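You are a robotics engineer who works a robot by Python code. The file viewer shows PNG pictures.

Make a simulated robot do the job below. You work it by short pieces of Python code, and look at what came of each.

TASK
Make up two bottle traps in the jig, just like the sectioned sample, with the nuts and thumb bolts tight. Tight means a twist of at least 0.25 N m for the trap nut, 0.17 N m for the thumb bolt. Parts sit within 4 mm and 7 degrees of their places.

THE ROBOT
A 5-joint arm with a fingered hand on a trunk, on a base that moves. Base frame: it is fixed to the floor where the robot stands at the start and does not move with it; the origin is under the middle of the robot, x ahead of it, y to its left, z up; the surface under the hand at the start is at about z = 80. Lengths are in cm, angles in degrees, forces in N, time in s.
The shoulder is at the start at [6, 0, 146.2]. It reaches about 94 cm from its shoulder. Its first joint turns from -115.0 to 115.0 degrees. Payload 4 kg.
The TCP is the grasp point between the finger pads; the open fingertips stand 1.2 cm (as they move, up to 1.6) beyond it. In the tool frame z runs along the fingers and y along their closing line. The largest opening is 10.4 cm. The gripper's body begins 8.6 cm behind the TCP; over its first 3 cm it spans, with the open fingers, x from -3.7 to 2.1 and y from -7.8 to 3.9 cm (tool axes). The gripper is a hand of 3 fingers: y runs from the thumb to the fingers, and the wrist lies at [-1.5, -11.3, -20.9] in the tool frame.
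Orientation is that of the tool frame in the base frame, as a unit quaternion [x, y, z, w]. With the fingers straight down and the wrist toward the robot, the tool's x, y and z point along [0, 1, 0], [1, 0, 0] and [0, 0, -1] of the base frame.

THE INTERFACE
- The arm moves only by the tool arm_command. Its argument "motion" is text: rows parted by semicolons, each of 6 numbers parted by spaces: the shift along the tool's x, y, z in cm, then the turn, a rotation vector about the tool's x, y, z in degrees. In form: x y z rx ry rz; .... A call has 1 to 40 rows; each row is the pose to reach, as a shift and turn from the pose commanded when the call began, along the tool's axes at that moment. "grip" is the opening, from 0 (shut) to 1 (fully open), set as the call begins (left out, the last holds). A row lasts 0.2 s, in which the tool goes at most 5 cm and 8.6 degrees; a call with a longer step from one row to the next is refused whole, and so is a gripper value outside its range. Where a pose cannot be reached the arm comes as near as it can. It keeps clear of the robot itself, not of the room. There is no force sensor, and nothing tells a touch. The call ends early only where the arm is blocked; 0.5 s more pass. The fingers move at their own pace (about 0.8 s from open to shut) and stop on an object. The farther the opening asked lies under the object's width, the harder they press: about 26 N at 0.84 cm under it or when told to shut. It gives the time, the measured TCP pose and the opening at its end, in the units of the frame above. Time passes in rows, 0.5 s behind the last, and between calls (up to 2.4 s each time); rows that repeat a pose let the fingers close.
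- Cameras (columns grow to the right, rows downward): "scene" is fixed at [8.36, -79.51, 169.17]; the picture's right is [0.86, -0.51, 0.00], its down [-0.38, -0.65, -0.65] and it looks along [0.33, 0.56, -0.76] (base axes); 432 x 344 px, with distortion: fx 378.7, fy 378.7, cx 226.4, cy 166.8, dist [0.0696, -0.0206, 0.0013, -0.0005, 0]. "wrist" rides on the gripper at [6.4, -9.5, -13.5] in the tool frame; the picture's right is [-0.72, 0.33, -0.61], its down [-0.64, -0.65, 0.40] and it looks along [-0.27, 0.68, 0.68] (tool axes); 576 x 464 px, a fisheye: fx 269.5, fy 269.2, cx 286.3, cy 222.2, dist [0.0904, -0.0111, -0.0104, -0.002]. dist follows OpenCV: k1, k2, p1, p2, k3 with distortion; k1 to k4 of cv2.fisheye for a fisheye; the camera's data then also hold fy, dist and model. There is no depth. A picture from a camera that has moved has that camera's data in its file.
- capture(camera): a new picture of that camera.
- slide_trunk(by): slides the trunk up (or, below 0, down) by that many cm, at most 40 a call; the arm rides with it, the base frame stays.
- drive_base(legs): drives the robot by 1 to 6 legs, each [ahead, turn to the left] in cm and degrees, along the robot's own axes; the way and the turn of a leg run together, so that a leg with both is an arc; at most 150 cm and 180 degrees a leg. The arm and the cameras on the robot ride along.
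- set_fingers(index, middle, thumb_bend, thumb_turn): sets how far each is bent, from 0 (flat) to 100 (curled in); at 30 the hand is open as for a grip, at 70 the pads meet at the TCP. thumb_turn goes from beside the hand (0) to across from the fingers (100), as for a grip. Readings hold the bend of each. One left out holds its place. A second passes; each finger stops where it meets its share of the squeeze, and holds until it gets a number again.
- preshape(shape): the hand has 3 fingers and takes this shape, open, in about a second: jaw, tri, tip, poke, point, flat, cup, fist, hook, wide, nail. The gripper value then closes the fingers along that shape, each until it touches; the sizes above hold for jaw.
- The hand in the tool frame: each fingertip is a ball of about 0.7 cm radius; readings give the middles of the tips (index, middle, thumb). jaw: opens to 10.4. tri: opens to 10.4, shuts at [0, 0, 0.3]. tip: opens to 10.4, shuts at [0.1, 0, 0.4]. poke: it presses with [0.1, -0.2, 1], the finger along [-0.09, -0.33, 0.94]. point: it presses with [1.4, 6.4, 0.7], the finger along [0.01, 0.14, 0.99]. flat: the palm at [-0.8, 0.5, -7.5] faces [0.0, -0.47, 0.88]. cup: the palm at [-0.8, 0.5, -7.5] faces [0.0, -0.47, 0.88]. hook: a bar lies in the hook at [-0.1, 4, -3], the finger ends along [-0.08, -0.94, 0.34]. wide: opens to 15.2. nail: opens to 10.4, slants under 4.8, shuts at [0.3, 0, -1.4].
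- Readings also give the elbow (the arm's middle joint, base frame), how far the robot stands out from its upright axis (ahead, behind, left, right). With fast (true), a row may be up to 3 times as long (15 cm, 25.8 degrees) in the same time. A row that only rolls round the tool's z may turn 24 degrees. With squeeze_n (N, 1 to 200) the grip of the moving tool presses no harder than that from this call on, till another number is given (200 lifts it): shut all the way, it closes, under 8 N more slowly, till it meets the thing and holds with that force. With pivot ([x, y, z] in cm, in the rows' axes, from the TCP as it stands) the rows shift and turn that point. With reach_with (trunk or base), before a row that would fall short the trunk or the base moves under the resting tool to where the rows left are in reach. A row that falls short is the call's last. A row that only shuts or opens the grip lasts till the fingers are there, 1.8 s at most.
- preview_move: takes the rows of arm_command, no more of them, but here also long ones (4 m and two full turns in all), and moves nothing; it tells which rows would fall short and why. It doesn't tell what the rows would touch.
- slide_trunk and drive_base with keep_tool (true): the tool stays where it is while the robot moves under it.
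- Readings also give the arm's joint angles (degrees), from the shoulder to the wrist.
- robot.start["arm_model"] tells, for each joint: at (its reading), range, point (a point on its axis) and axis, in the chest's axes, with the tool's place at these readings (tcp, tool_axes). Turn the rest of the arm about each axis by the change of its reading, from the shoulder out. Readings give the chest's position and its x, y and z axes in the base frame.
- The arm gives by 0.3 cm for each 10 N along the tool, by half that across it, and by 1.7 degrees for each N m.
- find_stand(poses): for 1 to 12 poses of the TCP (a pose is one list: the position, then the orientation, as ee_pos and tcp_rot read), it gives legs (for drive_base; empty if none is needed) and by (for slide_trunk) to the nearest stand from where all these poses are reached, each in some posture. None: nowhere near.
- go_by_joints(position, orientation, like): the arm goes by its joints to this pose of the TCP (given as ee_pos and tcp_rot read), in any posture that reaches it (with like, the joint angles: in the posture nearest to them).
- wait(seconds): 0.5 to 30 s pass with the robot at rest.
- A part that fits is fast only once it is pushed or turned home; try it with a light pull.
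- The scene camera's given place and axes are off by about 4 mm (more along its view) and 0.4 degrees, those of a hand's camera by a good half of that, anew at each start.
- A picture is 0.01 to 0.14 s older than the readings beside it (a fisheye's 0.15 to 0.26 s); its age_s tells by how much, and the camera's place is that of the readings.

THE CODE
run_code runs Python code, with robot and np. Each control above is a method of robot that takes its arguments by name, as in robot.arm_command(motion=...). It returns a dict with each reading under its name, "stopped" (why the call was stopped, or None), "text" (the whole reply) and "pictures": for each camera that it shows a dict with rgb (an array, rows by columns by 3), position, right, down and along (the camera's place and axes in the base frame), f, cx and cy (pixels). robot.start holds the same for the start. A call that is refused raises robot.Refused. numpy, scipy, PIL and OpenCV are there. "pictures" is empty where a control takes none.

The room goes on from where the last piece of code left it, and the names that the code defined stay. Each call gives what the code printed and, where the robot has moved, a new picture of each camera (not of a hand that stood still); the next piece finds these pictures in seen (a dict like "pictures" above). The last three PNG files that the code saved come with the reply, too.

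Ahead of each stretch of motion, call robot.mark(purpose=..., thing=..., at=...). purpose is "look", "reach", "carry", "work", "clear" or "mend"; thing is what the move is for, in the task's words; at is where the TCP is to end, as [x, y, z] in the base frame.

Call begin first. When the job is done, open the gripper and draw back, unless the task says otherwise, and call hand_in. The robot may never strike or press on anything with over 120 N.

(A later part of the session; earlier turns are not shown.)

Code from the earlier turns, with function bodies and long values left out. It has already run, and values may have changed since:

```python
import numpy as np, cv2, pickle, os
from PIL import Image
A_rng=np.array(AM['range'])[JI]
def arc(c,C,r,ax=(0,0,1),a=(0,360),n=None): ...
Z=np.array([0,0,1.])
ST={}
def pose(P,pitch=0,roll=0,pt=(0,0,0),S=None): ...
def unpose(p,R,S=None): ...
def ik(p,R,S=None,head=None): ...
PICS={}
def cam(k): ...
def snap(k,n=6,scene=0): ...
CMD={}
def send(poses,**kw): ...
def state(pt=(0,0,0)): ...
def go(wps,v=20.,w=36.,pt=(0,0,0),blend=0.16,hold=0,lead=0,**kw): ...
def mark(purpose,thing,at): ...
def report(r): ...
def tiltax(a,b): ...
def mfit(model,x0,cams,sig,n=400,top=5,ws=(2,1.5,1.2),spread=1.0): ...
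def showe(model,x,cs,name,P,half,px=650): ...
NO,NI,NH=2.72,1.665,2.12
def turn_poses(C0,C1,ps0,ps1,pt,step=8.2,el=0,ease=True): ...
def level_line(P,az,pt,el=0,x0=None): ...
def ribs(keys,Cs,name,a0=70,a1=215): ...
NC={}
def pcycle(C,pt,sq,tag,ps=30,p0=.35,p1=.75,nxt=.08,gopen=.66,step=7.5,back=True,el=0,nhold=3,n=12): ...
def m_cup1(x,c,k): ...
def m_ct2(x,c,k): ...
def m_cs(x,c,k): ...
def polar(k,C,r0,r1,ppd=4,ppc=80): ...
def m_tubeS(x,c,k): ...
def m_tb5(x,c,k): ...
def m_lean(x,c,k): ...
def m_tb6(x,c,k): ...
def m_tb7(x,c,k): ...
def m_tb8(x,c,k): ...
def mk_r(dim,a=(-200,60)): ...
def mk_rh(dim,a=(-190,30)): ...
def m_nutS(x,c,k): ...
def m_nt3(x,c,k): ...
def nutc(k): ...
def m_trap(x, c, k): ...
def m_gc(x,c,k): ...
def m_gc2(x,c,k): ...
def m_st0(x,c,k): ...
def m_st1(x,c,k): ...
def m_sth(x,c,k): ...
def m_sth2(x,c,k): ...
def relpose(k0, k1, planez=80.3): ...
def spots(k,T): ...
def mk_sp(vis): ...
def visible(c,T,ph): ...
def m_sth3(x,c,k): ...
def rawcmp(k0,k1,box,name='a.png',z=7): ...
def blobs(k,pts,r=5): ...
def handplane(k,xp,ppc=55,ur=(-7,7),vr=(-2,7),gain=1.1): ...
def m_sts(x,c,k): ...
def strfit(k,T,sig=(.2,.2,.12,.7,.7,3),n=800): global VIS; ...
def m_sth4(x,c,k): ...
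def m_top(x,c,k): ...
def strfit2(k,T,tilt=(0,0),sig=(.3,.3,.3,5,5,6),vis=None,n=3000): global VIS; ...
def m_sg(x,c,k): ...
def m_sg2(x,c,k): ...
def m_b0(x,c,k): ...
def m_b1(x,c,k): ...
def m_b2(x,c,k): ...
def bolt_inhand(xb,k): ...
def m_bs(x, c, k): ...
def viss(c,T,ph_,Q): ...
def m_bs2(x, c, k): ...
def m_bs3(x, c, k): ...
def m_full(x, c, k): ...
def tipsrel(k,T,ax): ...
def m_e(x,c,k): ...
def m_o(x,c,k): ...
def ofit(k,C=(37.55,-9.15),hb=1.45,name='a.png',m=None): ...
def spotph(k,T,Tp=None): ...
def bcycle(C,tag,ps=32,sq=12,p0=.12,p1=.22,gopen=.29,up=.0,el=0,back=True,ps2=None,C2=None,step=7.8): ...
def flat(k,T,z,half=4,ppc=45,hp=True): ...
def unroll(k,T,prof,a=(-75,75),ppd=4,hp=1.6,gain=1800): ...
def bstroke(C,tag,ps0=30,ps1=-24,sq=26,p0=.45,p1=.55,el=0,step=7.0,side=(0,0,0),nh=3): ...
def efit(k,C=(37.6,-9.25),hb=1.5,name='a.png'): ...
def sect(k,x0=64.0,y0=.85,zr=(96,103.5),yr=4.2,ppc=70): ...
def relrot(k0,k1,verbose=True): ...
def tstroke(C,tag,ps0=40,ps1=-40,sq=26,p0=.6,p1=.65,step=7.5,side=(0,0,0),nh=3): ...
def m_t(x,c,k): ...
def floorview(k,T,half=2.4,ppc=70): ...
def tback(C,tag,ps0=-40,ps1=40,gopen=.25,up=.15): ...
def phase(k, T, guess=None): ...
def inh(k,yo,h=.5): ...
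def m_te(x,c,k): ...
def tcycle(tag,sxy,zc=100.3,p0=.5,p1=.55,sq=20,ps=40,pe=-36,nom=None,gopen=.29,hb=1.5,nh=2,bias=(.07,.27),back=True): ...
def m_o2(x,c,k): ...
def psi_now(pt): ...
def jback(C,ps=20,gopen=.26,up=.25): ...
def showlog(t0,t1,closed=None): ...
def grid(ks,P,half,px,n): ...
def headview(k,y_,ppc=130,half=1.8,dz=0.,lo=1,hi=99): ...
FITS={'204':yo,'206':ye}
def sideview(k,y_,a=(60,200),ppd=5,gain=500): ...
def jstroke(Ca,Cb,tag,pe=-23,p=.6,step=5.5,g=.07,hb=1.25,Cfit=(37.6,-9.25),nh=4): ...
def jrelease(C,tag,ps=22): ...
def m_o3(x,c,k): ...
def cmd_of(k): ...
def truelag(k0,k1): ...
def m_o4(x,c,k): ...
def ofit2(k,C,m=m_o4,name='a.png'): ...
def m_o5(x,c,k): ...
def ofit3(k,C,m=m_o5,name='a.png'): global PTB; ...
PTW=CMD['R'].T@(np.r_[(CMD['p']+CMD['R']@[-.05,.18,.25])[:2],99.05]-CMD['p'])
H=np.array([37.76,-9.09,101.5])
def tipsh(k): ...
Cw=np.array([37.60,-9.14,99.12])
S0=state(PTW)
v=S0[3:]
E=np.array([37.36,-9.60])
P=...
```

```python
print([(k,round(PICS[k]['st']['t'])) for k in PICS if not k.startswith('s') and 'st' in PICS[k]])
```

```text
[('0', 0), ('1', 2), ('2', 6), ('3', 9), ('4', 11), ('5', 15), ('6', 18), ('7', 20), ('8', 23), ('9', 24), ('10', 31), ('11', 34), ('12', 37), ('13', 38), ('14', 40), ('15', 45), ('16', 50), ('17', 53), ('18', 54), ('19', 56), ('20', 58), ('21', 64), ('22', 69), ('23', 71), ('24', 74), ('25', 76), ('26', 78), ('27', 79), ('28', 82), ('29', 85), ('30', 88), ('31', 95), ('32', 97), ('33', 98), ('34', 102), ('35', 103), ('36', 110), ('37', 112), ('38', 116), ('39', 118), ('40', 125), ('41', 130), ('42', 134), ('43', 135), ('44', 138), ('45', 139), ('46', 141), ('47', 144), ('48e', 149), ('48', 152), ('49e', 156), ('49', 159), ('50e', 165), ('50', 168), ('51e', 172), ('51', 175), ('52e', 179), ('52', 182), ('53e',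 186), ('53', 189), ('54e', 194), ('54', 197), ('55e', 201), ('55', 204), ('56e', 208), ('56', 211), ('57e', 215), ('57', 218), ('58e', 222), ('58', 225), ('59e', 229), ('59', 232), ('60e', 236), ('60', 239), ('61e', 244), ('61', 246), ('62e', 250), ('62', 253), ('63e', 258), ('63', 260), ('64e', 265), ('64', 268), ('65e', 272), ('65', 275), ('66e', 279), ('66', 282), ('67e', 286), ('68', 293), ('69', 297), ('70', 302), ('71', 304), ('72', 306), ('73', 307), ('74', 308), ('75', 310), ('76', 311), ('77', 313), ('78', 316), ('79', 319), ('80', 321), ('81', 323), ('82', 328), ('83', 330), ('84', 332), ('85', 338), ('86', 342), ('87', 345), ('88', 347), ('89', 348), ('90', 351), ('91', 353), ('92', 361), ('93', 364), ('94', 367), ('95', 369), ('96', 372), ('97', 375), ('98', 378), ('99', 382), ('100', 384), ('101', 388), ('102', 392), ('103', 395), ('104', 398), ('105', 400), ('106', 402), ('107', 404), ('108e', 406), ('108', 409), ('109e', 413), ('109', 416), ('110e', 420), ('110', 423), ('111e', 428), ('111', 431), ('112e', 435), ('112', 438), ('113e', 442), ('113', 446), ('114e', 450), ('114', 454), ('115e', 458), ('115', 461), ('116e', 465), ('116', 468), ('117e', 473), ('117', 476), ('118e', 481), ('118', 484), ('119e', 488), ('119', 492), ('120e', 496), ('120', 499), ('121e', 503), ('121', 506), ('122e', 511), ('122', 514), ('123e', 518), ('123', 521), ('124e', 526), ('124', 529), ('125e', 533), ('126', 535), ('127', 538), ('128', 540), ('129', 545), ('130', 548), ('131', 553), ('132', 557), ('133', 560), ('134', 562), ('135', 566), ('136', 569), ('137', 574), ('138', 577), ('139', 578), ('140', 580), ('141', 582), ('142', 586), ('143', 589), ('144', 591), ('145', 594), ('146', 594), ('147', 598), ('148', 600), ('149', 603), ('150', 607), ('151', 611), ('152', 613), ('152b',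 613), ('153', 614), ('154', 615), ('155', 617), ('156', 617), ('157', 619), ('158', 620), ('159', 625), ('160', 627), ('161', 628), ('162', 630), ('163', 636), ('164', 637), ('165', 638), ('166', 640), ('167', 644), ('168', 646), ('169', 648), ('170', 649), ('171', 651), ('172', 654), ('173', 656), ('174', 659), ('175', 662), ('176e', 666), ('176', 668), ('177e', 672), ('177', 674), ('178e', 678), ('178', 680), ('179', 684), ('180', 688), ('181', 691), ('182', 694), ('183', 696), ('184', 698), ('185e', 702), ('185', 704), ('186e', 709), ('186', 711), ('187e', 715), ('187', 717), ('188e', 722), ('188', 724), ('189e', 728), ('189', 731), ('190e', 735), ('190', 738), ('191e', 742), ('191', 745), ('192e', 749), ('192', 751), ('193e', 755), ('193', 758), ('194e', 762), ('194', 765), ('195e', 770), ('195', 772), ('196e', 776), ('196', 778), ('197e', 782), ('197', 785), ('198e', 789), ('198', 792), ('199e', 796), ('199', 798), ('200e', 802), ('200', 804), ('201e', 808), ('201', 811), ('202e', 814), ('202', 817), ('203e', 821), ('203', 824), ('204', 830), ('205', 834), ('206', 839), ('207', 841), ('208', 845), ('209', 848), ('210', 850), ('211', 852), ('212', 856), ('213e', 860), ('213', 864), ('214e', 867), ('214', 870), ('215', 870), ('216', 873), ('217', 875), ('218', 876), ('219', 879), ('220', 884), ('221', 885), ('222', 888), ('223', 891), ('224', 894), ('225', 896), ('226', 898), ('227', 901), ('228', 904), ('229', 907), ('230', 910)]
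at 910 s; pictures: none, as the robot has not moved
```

```python
showlog(240,290,closed=6.2); print(); showlog(480,541,closed=6.2)
print({k:np.round(v[:5],2).tolist() for k,v in NC.items()})
print(NI,NO,NH)
Image.fromarray(grid(['64e','65e','66e','67e','122e','123e','124e','125e'][:4],[37.62,-9.12,90],7,500,4)).save('a.png')
Image.fromarray(grid(['122e','123e','124e','125e'],[37.6,10.88,90],7,500,4)).save('b.png')
```

```text
244 w4.4 z 91.51 roll   34 dq [ 0.2 -0.  -0.2  0.1 -0.2] rz 0.06 off [ 0.06  0.   -0.05] x [ 0.65 -1.09 -0.05] y [ 2.8   2.7  -3.44]
250 w4.5 z 91.46 roll   34 dq [ 0.2 -0.  -0.2  0.1 -0. ] rz -0.05 off [ 0.06 -0.07  0.02] x [ 0.59 -1.14  0.12] y [ 2.84  2.66 -3.45]
258 w4.3 z 91.46 roll   34 dq [ 0.3 -0.2 -0.   0.4 -0.1] rz -0.12 off [ 0.   -0.06 -0.02] x [ 0.63 -1.11  0.02] y [ 2.77  2.63 -3.42]
265 w4.4 z 91.46 roll   34 dq [ 0.3 -0.  -0.1 -0.1 -0.3] rz 0.15 off [-0.05 -0.05  0.16] x [ 0.59 -1.09 -0.01] y [ 2.7   2.62 -3.46]
272 w4.4 z 91.46 roll   34 dq [-0.1 -0.1 -0.2  0.2  0.1] rz 0.12 off [0.03 0.03 0.08] x [ 0.56 -1.12  0.03] y [ 2.61  2.67 -3.38]
279 w4.5 z 91.46 roll   34 dq [-0.2 -0.2 -0.2  0.2 -0. ] rz 0.43 off [0.32 0.22 0.05] x [ 0.8  -1.14  0.02] y [ 2.55  2.95 -3.42]
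286 w4.2 z 91.49 roll    5 dq [-0.4 -0.1 -0.3  0.3 -0.2] rz 0.74 off [ 0.2   0.33 -0.03] x [ 0.63 -1.21  0.3 ] y [ 2.59  2.79 -3.27]

481 w4.6 z 91.51 roll   41 dq [ 0.2  0.2 -0.3  0.4  0.1] rz -0.18 off [-0.15 -0.01 -0.09] x [ 0.57 -1.15  0.01] y [ 2.89  2.81 -3.28]
488 w4.5 z 91.47 roll   41 dq [ 0.3  0.3 -0.2 -0.2 -0.1] rz 0.03 off [-0.08 -0.01 -0.04] x [ 0.54 -1.16  0.18] y [ 2.95  2.87 -3.32]
496 w4.4 z 91.43 roll   41 dq [ 0.3  0.  -0.1  0.2 -0.2] rz -0.07 off [-0.02 -0.12  0.01] x [ 0.59 -1.04  0.  ] y [ 2.85  2.86 -3.4 ]
503 w4.5 z 91.38 roll   41 dq [ 0.1  0.1 -0.2  0.2 -0. ] rz -0.05 off [-0.1  -0.05 -0.07] x [ 0.65 -1.14 -0.05] y [ 2.91  2.71 -3.35]
511 w4.5 z 91.33 roll   41 dq [ 0.1  0.1 -0.2  0.2  0.1] rz -0.06 off [-0.1  -0.05 -0.05] x [ 0.57 -1.09 -0.07] y [ 2.94  2.8  -3.34]
518 w4.4 z 91.37 roll   41 dq [ 0.4  0.1 -0.1  0.1 -0. ] rz -0.27 off [-0.09 -0.01  0.01] x [ 0.57 -1.08  0.11] y [ 2.9   2.81 -3.29]
526 w4.4 z 91.43 roll   41 dq [ 0.1  0.  -0.1  0.3 -0.4] rz 0.32 off [-0.1   0.1  -0.01] x [ 0.76 -1.13 -0.07] y [ 2.82  2.92 -3.2 ]
533 w4.2 z 91.44 roll   11 dq [-0.4  0.  -0.2 -0.  -0.4] rz 0.87 off [0.   0.26 0.07] x [ 0.71 -1.11 -0.32] y [ 2.71  3.1  -3.28]
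538 w1.6 z 94.65 roll   -0 dq [ 0.3  0.  -0.1  0.3  0. ] rz -0.22 off [-0.14 -0.06 -0.02] x [ 0.62 -1.15  0.12] y [ 1.02  1.78 -1.79]
540 w1.6 z 95.15 roll    0 dq [ 0.4  0.3 -0.3  0.3 -0. ] rz -0.25 off [ 0.12 -0.05 -0.04] x [ 0.62 -1.15  0.05] y [ 1.02  1.78 -1.78]
{'47': [37.64, -9.19, 92.69, 1.48, 1.46], '48': [37.59, -9.21, 92.58, 2.08, 1.55], '49': [37.84, -9.14, 92.74, 1.98, -0.29], '50': [37.78, -9.18, 92.64, 1.41, 3.02], '51': [37.74, -9.12, 92.52, 2.39, 0.21], '52': [37.68, -9.01, 92.38, 1.5, 1.64], '53': [37.77, -9.15, 92.5, 1.83, 0.62], '54': [37.62, -9.15, 92.4, 1.62, 0.45], '55': [37.75, -9.1, 92.37, 1.86, 0.01], '56': [37.72, -9.09, 92.3, 1.35, 0.98], '57': [37.84, -9.16, 92.39, 1.93, 0.1], '58': [37.72, -9.02, 92.15, 1.54, 0.65], '59': [37.75, -9.2, 92.27, 1.6, 0.68], '60': [37.81, -9.12, 92.2, 1.57, 0.09], '61': [37.79, -9.24, 92.22, 1.66, 0.53], '62': [37.73, -9.3, 92.13, 1.64, 1.87], '63': [37.67, -9.2, 92.05, 1.64, 0.44], '64': [37.73, -9.21, 92.06, 1.47, 0.85], '65': [37.61, -9.23, 91.96, 1.29, 1.67], '66': [37.7, -9.16, 92.0, 1.61, 0.68], '108': [37.79, 10.91, 92.71, 1.36, 1.54], '109': [37.8, 10.92, 92.7, 1.38, 1.02], '110': [37.71, 10.9, 92.64, 1.7, 1.04], '111': [37.76, 11.02, 92.47, 1.06, 2.1], '112': [37.71, 10.88, 92.37, 0.35, 2.49], '113': [37.67, 10.85, 92.4, 1.45, 1.83], '114': [37.78, 10.94, 92.44, 2.07, 1.18], '115': [37.82, 10.88, 92.33, 1.36, 2.15], '116': [37.79, 10.9, 92.35, 1.99, 0.97], '117': [37.64, 10.88, 92.15, 1.26, 1.5], '118': [37.73, 10.78, 92.23, 1.45, 1.45], '119': [37.77, 10.97, 92.13, 1.38, 2.19], '120': [37.83, 10.91, 92.15, 0.69, 2.63], '121': [37.68, 10.79, 91.98, 0.77, 2.27], '122': [37.79, 10.89, 92.09, 1.9, 1.27], '123': [37.8, 11.0, 91.84, 0.51, 2.78], '124': [37.83, 10.73, 92.03, 1.65, 1.42]}
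1.665 2.72 2.12
at 910 s; pictures: a.png, b.png
```

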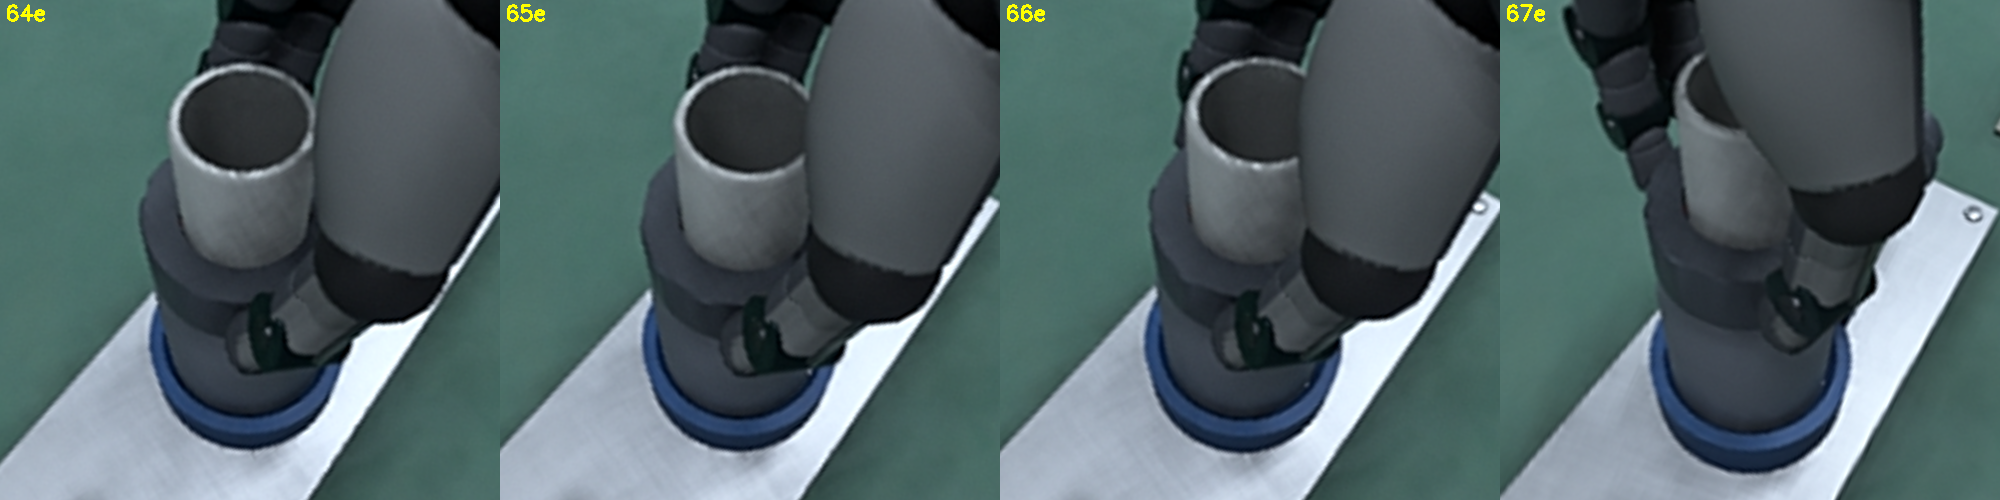

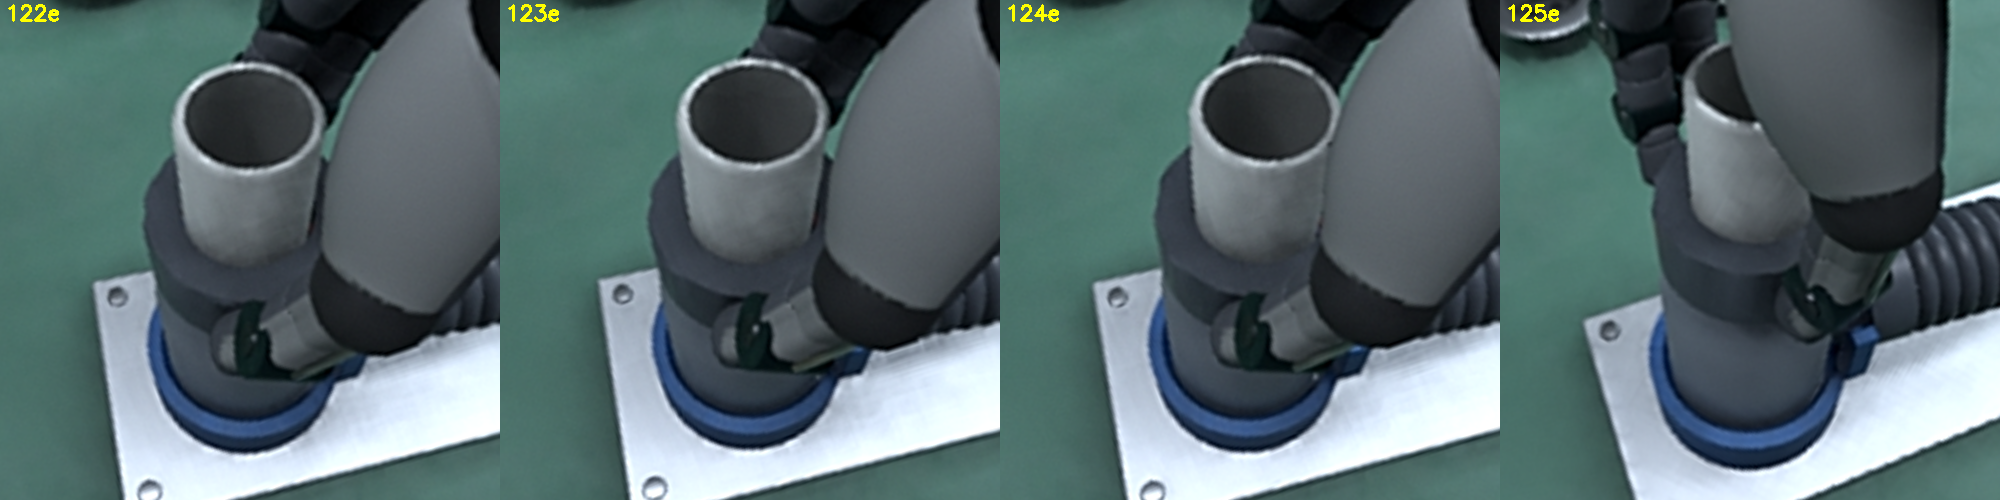

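```python
def nfit(k,c0):
    c=cam(k)
    m=lambda x,c,kk:[arc(c,x[:3],NI,tiltax(x[3],x[4]),(-80,25)),arc(c,x[:3],NO-.08,tiltax(x[3],x[4]),(-120,15)),arc(c,np.array(x[:3])-(NH-.05)*tiltax(x[3],x[4]),NO,tiltax(x[3],x[4]),(-70,10))]
    return mfit(m,np.r_[c0,0,0],[c],sig=[.3,.3,.05,1.5,1.5],n=500,top=3)
import io,contextlib
def quiet(f,*a,**k):
    with contextlib.redirect_stdout(io.StringIO()): return f(*a,**k)
kL=['121','122e','122','123e','123','124e','124','125e','126','127','128']
CL={k:quiet(nfit,k,[37.75,10.9,92.0]) for k in kL}
for k in kL: print(k,CL[k].round(2), 'psi', round(np.degrees(np.arctan2(PICS[k]['st']['R'][1,1],PICS[k]['st']['R'][0,1])),1))
ribs(kL,[CL[k][:3] for k in kL],'a.png',a0=80,a1=240)
```

```text
121 [37.65 10.83 92.01  0.72  1.22] psi 51.7
122e [37.68 10.9  92.    0.74 -0.54] psi -18.3
122 [37.98 10.95 92.02  0.93 -0.07] psi 51.9
123e [37.74 10.76 92.    0.73 -0.32] psi -18.5
123 [37.65 11.   91.99 -0.4   1.34] psi 51.7
124e [37.75 10.63 92.    1.1  -1.04] psi -18.0
124 [37.93 10.76 92.01  0.67 -0.07] psi 52.0
125e [37.96 10.59 92.01  2.84 -1.71] psi 7.6
126 [37.28 10.46 91.99 -0.01 -0.65] psi 16.7
127 [37.89 10.35 92.01  1.85 -1.83] psi 16.7
128 [37.95 10.22 92.01  1.81 -1.94] psi 16.6
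at 910 s; pictures: a.png
```

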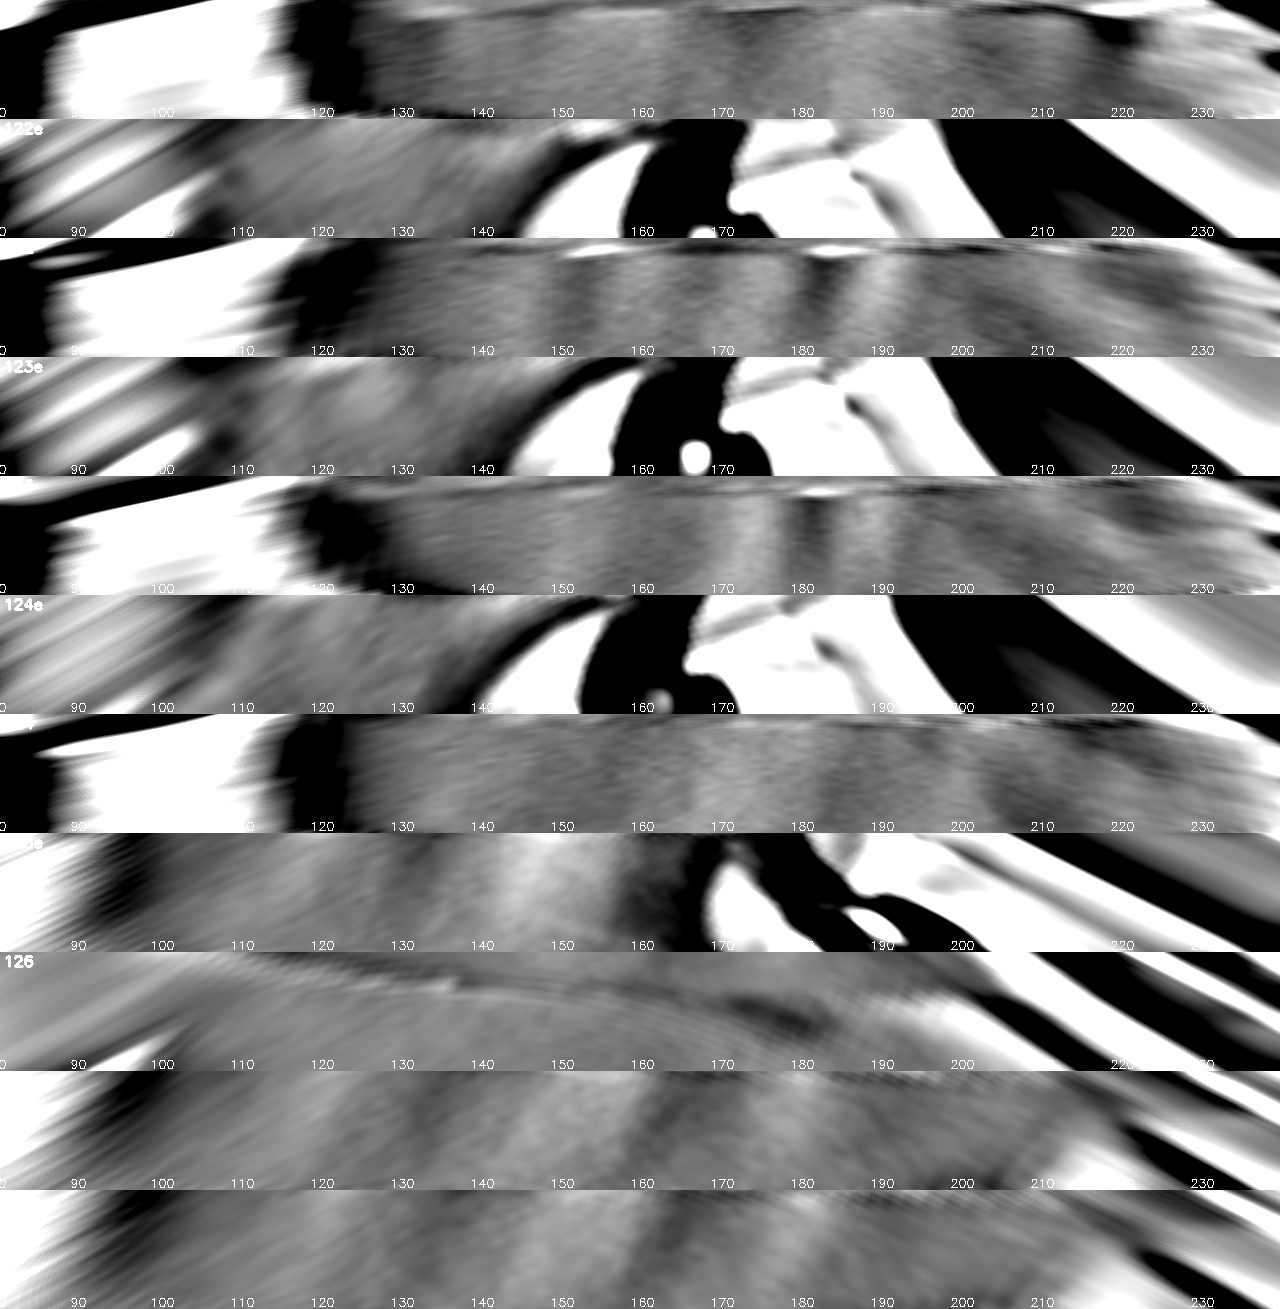

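```python
import linecache
print(pcycle.__code__.co_filename, tipsh.__code__.co_filename)
keys=[k for k in linecache.cache if not k.endswith('.py') or 'piece' in k or 'code' in k]
print(len(keys),keys[:5],keys[-3:])
```

```text
code91 code303
311 ['code0', 'code1', 'code2', 'code3', 'code4'] ['code308', 'code309', 'code310']
at 910 s; pictures: none, as the robot has not moved
```

```python
SRC={int(k[4:]):''.join(linecache.cache[k][2]) for k in linecache.cache if k.startswith('code')}
def find(s): return [i for i in SRC if s in SRC[i] and i<309]
for tag in ["'65'","'66'","'67'","'123'","'124'","'125'"]:
    print(tag,find(tag))
for i in sorted(set(find("'66'")[:1]+find("'67")[:1]+find("'124'")[:1]+find("'125")[:1]+find("'126'")[:1]+find("'127'")[:1]+find("'128'")[:1]+find("'129'")[:1])):
    print('-----',i); print(SRC[i])
```

```text
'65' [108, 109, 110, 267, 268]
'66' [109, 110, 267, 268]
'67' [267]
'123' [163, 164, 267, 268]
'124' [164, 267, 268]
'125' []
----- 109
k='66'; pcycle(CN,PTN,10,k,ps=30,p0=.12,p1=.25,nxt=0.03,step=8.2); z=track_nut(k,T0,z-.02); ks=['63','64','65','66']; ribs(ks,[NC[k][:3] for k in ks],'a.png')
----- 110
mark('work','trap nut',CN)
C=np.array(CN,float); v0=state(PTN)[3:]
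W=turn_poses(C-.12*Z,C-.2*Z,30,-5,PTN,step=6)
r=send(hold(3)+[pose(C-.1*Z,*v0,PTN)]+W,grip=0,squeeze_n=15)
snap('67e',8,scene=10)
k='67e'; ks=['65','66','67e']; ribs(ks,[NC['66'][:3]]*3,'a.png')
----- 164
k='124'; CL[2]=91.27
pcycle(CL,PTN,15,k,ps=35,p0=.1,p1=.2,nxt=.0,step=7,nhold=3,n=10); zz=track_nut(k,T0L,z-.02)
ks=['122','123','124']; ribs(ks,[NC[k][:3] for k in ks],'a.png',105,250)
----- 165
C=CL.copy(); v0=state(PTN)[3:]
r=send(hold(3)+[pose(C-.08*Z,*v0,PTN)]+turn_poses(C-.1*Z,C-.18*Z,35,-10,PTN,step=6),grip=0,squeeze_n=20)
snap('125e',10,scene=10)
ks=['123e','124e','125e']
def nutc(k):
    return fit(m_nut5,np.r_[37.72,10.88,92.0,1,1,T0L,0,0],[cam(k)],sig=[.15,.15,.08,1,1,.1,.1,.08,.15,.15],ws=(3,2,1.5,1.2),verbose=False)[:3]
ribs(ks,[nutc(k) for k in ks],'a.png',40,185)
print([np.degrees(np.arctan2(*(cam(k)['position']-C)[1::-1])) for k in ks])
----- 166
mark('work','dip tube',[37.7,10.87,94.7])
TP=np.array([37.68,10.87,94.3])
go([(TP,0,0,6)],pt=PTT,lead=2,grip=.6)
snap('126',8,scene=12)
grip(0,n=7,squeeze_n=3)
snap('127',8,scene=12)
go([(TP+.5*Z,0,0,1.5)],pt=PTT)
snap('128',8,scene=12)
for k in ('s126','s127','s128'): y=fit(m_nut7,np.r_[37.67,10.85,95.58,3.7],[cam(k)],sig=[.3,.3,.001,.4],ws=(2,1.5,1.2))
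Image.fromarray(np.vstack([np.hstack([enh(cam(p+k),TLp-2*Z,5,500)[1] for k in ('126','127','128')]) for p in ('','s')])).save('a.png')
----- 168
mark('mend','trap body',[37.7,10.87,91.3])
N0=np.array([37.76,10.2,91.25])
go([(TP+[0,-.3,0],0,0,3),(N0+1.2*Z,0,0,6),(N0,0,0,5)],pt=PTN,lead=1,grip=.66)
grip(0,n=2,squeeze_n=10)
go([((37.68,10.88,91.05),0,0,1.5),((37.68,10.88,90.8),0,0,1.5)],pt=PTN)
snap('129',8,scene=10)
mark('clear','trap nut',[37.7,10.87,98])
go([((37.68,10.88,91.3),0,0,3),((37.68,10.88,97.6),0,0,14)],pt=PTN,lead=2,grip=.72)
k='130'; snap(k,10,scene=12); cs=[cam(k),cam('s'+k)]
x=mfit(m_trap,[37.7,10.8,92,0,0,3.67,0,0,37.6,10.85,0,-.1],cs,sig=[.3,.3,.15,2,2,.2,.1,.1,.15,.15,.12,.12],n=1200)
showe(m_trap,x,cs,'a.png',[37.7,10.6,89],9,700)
at 910 s; pictures: none, as the robot has not moved
```

```python
kR=['62','63','64','65','66e','66','67e','68']
CRn={k:quiet(nfit,k,[37.72,-9.15,92.0]) for k in kR}
for k in kR: print(k,CRn[k].round(2), 'psi', round(np.degrees(np.arctan2(PICS[k]['st']['R'][1,1],PICS[k]['st']['R'][0,1])),1),PICS[k]['st']['p'])
ribs(kR,[CRn[k][:3] for k in kR],'a.png',a0=60,a1=210)
Image.fromarray(grid(['64','65','66','67e','122','123','124','125e'][:4],[37.7,-9.15,91.5],4,500,4)).save('b.png')
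print(SRC[108]); print(SRC[111]); print(SRC[163])
```

```text
62 [37.83 -9.38 92.01 -0.01 -0.91] psi 11.6 [37.92 -8.96 91.56]
63 [37.77 -9.24 92.    0.85 -0.76] psi 11.7 [37.94 -8.9  91.52]
64 [37.82 -9.26 92.01  0.82 -0.54] psi 11.7 [37.82 -8.84 91.47]
65 [37.56 -9.22 91.99  1.02  0.44] psi 11.7 [37.98 -8.79 91.43]
66e [37.61 -9.3  92.   -0.2  -2.18] psi -48.1 [38.09 -8.98 91.51]
66 [37.72 -9.17 92.01  0.88 -0.45] psi 11.4 [37.83 -8.85 91.37]
67e [37.79 -9.3  92.01  0.83 -1.64] psi -22.6 [38.05 -8.71 91.46]
68 [37.72 -9.15 92.    0.    0.  ] psi -57.6 [ 44.91 -59.1   88.66]
k='65'; pcycle(CN,PTN,10,k,ps=30,p0=.1,p1=.25,nxt=0.03,step=8.2); z=track_nut(k,T0,z-.03); ks=['62','63','64','65']; ribs(ks,[NC[k][:3] for k in ks],'a.png')
for cmd,st in LOG[-24:]:
    if st['gripper_width']<5: print('%.1f'%st['t'],np.round(cmd['R'].T@(st['p']-cmd['p']),2),np.round(rotv(st['R']@cmd['R'].T),2),st['gripper_width'],st['bend'])
CUPR=np.array([45.5,-60,84.6])
ims=[enh(cam(k),CUPR-1.5*Z,6,480)[1] for k in ('s67e','5','21','36')]
Image.fromarray(np.vstack([np.hstack(ims[:2]),np.hstack(ims[2:])])).save('a.png')
CUPL=np.array([43.94,45.04,84.57])
ds=sorted((np.linalg.norm(cam(k)['position']-CUPL),k) for k in PICS if k[0]!='s' and 20<proj(cam(k),CUPL)[0][0]<556 and 20<proj(cam(k),CUPL)[0][1]<444); print(ds[:8])
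ims=[enh(cam(k),CUPL-1.5*Z,6,480)[1] for d,k in ds[:4]]
Image.fromarray(np.vstack([np.hstack(ims[:2]),np.hstack(ims[2:])])).save('b.png')
k='123'; CL[2]=z-.75
pcycle(CL,PTN,15,k,ps=35,p0=.1,p1=.25,nxt=.03,step=8.2,nhold=3,n=10); zz=track_nut(k,T0L,z-.04); z=min(z-.02,(zz+z-.045)/2)
ks=['121','122','123']; ribs(ks,[NC[k][:3] for k in ks],'a.png',105,250)
at 910 s; pictures: a.png, b.png
```

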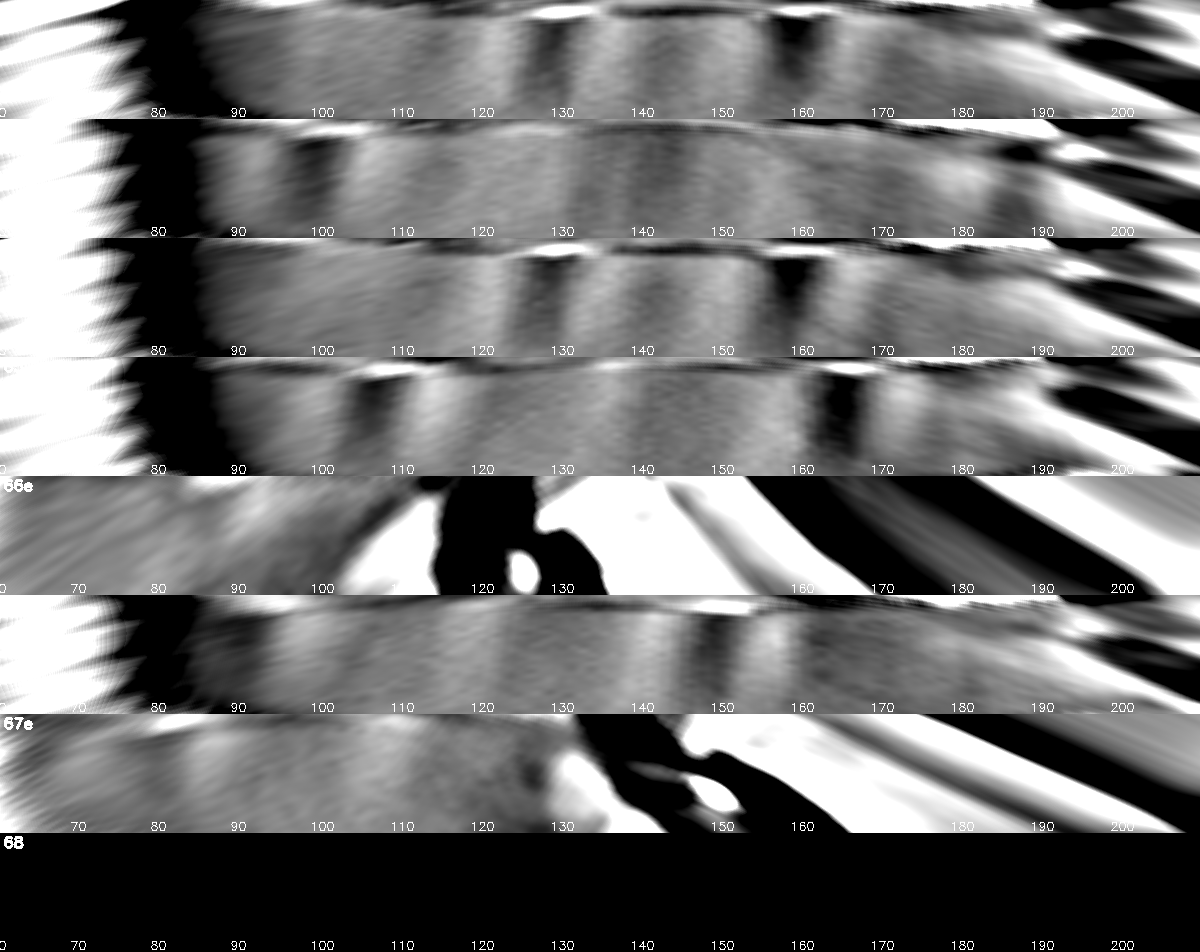

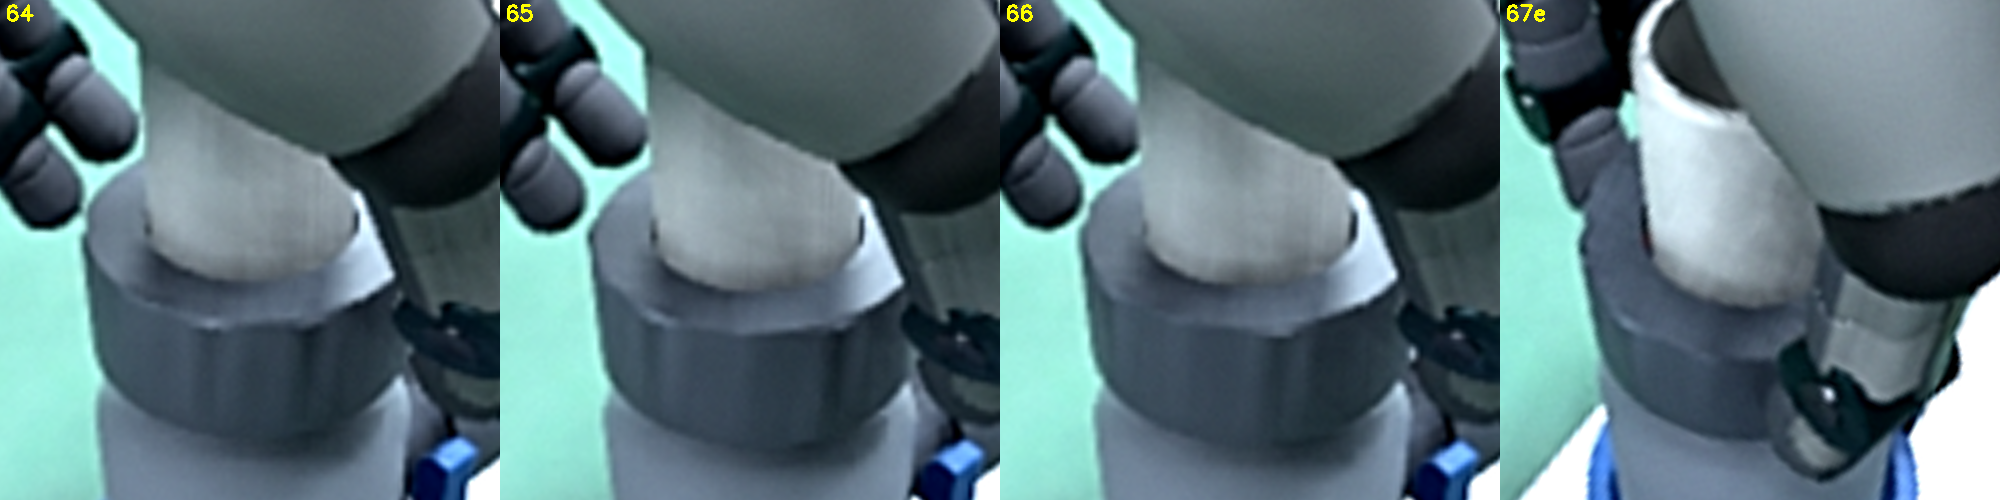

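```python
a=find("'68'")[0]; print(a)
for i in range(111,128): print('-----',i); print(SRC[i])
```

```text
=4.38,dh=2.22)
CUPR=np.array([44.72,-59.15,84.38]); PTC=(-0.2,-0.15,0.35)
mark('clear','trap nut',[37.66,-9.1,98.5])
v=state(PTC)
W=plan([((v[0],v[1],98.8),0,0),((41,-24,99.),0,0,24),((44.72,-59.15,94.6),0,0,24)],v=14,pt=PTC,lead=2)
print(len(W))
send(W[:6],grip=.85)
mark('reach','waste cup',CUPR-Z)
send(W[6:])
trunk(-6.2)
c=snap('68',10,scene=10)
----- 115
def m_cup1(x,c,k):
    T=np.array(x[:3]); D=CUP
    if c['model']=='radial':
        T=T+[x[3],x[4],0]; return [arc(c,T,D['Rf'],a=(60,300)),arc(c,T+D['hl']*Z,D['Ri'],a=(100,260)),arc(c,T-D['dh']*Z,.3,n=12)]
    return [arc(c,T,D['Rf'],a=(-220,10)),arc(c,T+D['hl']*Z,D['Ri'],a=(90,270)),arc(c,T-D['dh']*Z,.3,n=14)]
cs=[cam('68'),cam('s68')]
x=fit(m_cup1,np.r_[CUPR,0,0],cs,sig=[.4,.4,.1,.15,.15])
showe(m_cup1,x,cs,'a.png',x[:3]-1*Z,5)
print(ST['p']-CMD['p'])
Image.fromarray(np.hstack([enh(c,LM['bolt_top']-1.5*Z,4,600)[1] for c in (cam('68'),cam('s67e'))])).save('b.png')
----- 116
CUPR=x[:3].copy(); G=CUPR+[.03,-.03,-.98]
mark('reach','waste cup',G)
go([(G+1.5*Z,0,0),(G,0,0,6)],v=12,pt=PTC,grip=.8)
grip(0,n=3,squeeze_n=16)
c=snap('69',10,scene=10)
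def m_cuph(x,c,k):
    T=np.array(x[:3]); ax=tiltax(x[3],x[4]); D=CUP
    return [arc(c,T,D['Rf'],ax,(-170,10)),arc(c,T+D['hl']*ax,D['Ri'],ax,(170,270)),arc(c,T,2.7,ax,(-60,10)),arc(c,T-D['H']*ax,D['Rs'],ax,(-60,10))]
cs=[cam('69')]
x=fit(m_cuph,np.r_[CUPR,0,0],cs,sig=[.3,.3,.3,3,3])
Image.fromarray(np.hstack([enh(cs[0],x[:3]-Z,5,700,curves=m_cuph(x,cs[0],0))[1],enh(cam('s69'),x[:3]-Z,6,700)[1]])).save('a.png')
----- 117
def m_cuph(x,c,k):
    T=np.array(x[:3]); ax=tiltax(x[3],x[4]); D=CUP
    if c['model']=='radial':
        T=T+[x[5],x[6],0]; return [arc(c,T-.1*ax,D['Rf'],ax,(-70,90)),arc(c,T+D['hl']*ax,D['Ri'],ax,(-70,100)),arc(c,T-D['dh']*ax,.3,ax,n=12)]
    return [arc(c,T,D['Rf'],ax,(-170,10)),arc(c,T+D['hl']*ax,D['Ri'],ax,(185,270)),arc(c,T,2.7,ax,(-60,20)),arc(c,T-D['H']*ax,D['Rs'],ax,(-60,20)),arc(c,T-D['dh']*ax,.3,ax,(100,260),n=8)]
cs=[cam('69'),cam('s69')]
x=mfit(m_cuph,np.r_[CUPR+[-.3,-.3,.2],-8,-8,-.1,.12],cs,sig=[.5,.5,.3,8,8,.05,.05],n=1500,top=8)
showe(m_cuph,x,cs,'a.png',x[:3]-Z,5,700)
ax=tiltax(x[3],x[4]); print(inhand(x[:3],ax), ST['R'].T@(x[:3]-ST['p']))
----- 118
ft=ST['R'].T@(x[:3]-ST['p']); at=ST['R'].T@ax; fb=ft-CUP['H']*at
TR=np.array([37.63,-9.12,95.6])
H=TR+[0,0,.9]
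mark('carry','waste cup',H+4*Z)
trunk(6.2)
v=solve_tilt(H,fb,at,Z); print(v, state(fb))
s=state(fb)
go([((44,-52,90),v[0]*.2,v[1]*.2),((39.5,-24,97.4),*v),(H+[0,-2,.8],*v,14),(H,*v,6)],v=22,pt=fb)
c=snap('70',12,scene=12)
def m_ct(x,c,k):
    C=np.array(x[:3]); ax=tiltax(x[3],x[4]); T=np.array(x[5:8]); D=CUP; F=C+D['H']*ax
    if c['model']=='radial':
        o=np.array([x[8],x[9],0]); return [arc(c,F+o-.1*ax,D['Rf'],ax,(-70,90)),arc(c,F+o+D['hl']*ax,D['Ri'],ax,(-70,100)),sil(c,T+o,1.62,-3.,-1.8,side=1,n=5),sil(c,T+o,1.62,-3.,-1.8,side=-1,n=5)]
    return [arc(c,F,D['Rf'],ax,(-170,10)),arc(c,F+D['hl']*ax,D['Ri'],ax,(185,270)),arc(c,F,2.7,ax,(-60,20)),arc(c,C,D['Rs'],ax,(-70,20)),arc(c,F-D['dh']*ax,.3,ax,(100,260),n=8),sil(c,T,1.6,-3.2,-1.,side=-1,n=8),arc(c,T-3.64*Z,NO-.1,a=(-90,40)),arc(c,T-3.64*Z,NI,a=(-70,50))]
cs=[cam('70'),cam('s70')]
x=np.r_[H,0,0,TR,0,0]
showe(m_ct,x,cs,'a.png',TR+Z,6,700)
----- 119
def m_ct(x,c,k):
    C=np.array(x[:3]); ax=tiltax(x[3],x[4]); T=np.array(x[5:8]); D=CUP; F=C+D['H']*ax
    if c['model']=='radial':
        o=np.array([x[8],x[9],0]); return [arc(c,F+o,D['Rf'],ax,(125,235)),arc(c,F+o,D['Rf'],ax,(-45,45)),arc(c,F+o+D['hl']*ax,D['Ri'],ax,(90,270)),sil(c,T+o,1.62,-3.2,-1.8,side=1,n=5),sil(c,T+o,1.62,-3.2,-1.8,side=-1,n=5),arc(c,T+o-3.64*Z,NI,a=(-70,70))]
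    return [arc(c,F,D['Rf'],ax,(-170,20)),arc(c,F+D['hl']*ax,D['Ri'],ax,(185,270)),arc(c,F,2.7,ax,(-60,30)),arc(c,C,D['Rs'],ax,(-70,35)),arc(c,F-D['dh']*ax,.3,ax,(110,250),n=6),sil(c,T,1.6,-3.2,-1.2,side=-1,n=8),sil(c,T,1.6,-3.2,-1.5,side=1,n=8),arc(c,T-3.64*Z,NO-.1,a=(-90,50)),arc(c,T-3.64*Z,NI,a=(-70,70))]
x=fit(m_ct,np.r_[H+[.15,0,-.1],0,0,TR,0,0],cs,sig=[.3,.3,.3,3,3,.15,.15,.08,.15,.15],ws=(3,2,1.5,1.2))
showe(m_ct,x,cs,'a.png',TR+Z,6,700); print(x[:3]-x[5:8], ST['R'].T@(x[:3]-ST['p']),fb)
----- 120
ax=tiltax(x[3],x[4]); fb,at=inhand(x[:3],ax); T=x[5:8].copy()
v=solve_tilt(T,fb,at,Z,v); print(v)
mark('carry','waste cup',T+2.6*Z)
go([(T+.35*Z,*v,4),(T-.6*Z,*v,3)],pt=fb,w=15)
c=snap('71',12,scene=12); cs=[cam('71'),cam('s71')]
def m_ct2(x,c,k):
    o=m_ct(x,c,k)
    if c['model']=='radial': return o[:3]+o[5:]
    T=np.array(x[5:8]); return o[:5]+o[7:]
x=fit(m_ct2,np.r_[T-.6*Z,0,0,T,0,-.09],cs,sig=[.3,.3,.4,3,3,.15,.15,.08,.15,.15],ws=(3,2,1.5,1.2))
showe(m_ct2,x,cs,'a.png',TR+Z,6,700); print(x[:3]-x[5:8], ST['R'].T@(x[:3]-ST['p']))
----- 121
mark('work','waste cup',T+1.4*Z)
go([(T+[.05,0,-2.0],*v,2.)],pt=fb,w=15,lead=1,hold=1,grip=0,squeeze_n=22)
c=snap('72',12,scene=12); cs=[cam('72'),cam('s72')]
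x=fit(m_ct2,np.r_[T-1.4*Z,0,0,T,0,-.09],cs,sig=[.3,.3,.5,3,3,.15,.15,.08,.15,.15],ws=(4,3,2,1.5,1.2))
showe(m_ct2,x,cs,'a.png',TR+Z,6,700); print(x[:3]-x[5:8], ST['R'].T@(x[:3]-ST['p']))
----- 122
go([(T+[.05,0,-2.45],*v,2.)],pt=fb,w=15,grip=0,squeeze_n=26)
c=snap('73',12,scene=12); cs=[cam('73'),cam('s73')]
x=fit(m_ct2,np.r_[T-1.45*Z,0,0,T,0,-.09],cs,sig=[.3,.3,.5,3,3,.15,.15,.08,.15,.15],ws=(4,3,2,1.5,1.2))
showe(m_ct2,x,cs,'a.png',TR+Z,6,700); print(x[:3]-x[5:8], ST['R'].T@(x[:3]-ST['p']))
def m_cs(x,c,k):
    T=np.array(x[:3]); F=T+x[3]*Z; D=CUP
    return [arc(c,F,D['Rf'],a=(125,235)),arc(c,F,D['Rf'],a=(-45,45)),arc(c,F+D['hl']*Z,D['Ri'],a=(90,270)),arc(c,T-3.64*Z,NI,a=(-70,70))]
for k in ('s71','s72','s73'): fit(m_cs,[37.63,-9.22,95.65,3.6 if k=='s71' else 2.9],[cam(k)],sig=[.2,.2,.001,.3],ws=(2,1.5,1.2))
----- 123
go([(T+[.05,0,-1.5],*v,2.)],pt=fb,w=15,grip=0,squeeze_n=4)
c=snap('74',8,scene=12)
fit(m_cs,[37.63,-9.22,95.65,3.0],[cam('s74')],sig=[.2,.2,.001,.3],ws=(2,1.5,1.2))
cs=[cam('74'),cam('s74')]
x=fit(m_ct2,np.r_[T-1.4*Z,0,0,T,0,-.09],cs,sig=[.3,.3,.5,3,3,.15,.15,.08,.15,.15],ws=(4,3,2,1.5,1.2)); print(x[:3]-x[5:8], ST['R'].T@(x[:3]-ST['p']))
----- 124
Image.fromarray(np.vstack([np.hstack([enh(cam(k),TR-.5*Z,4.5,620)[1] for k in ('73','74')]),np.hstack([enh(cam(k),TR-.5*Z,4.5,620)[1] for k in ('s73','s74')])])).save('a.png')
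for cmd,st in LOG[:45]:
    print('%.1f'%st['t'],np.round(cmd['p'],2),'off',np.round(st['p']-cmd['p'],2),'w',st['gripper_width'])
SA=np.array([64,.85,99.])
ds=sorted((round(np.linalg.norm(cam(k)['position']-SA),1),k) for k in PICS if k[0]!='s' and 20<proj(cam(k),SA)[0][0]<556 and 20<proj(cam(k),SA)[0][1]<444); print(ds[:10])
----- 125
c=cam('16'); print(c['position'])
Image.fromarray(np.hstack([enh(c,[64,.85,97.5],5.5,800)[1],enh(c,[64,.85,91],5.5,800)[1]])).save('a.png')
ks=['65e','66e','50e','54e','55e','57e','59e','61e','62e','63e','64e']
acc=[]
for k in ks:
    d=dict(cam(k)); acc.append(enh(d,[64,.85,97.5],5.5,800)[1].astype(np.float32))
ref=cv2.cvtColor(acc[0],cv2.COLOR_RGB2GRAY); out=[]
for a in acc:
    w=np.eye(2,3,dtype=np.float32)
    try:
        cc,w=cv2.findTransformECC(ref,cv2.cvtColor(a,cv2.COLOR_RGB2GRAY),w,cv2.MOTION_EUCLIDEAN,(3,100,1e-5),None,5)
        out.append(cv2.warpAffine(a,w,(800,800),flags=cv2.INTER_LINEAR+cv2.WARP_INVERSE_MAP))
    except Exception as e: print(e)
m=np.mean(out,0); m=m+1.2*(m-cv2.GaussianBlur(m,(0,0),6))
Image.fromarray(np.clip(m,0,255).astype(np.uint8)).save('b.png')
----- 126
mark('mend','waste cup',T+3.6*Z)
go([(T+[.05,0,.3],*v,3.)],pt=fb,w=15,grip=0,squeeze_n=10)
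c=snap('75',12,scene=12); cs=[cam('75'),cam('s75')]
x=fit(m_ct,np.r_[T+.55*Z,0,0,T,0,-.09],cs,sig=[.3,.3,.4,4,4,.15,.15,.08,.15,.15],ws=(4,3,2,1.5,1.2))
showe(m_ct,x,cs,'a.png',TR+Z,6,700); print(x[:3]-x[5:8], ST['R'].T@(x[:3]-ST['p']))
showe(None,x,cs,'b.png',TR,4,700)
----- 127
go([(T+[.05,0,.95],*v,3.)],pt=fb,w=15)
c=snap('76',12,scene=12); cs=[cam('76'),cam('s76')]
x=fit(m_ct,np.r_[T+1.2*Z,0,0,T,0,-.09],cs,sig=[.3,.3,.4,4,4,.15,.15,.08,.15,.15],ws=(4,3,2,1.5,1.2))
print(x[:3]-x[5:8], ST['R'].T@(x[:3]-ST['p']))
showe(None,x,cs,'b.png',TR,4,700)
at 910 s; pictures: none, as the robot has not moved
```

```python
CUPL=np.array([44.05,45.1,84.43]); PTC=np.array([-0.2,-0.15,0.35])
print(ik(*pose(CUPL-Z,0,0,PTC)),A_rng.T, ik(*pose([37.65,10.87,101],0,0,PTC)))
mark('reach','waste cup',CUPL-Z)
r=robot.preshape(shape='jaw'); report(r)
go([((38.5,2,103.6),0,0),((41.5,26,101.5),0,0),(CUPL+[-.3,-1.0,7],0,0),(CUPL+3.6*Z,0,0,12)],v=22,pt=PTC,grip=.85,hold=1)
c=snap('231',10,scene=10); cs=[cam('231'),cam('s231')]
m1=lambda x,c,k:m_cup1(x,c,k)
x=mfit(m_cup1,np.r_[CUPL,0,0],cs[:1],sig=[.4,.4,.08,.01,.01])
showe(m_cup1,x,cs,'a.png',x[:3]-1*Z,5); print(ST['R'].T@(x[:3]-ST['p']))
```

```text
[-48.67  98.91  62.5  -18.41   0.  ] [[-112.  -18.    2. -115. -172.]
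 [ 112.  155.  147.  115.  172.]] [-16.81  66.08 136.71 -59.79  -0.  ]
t 910.9 stop=None p [ 37.4   -9.64 103.7 ] off [ 0.22 -0.12  0.05] rot [-0.18 -0.17 -0.2 ] w 10.15 bend [32.0, 33.0, 30.0, 97.0] tips [[0.35, 5.61, 0.27], [-1.11, 5.56, 0.43], [0.04, -5.83, 0.21]]
t 915.4 stop=None p [44.01 45.27 88.31] off [ 0.01 -0.07 -0.07] rot [ 0.17 -0.19  0.1 ] w 8.67 bend [36.0, 36.0, 37.0, 98.0] tips [[0.64, 5.08, 0.35], [-1.1, 5.05, 0.42], [0.02, -5.2, 0.23]]
fit [44.022, 45.056, 84.404, 0.0, 0.0] sd [0.03, 0.01, 0.04, 0.01, 0.01] med px [[0.1, 0.11, 0.16]]
[-0.15 -0.17  3.91]
at 915 s; pictures: scene, wrist, a.png
```

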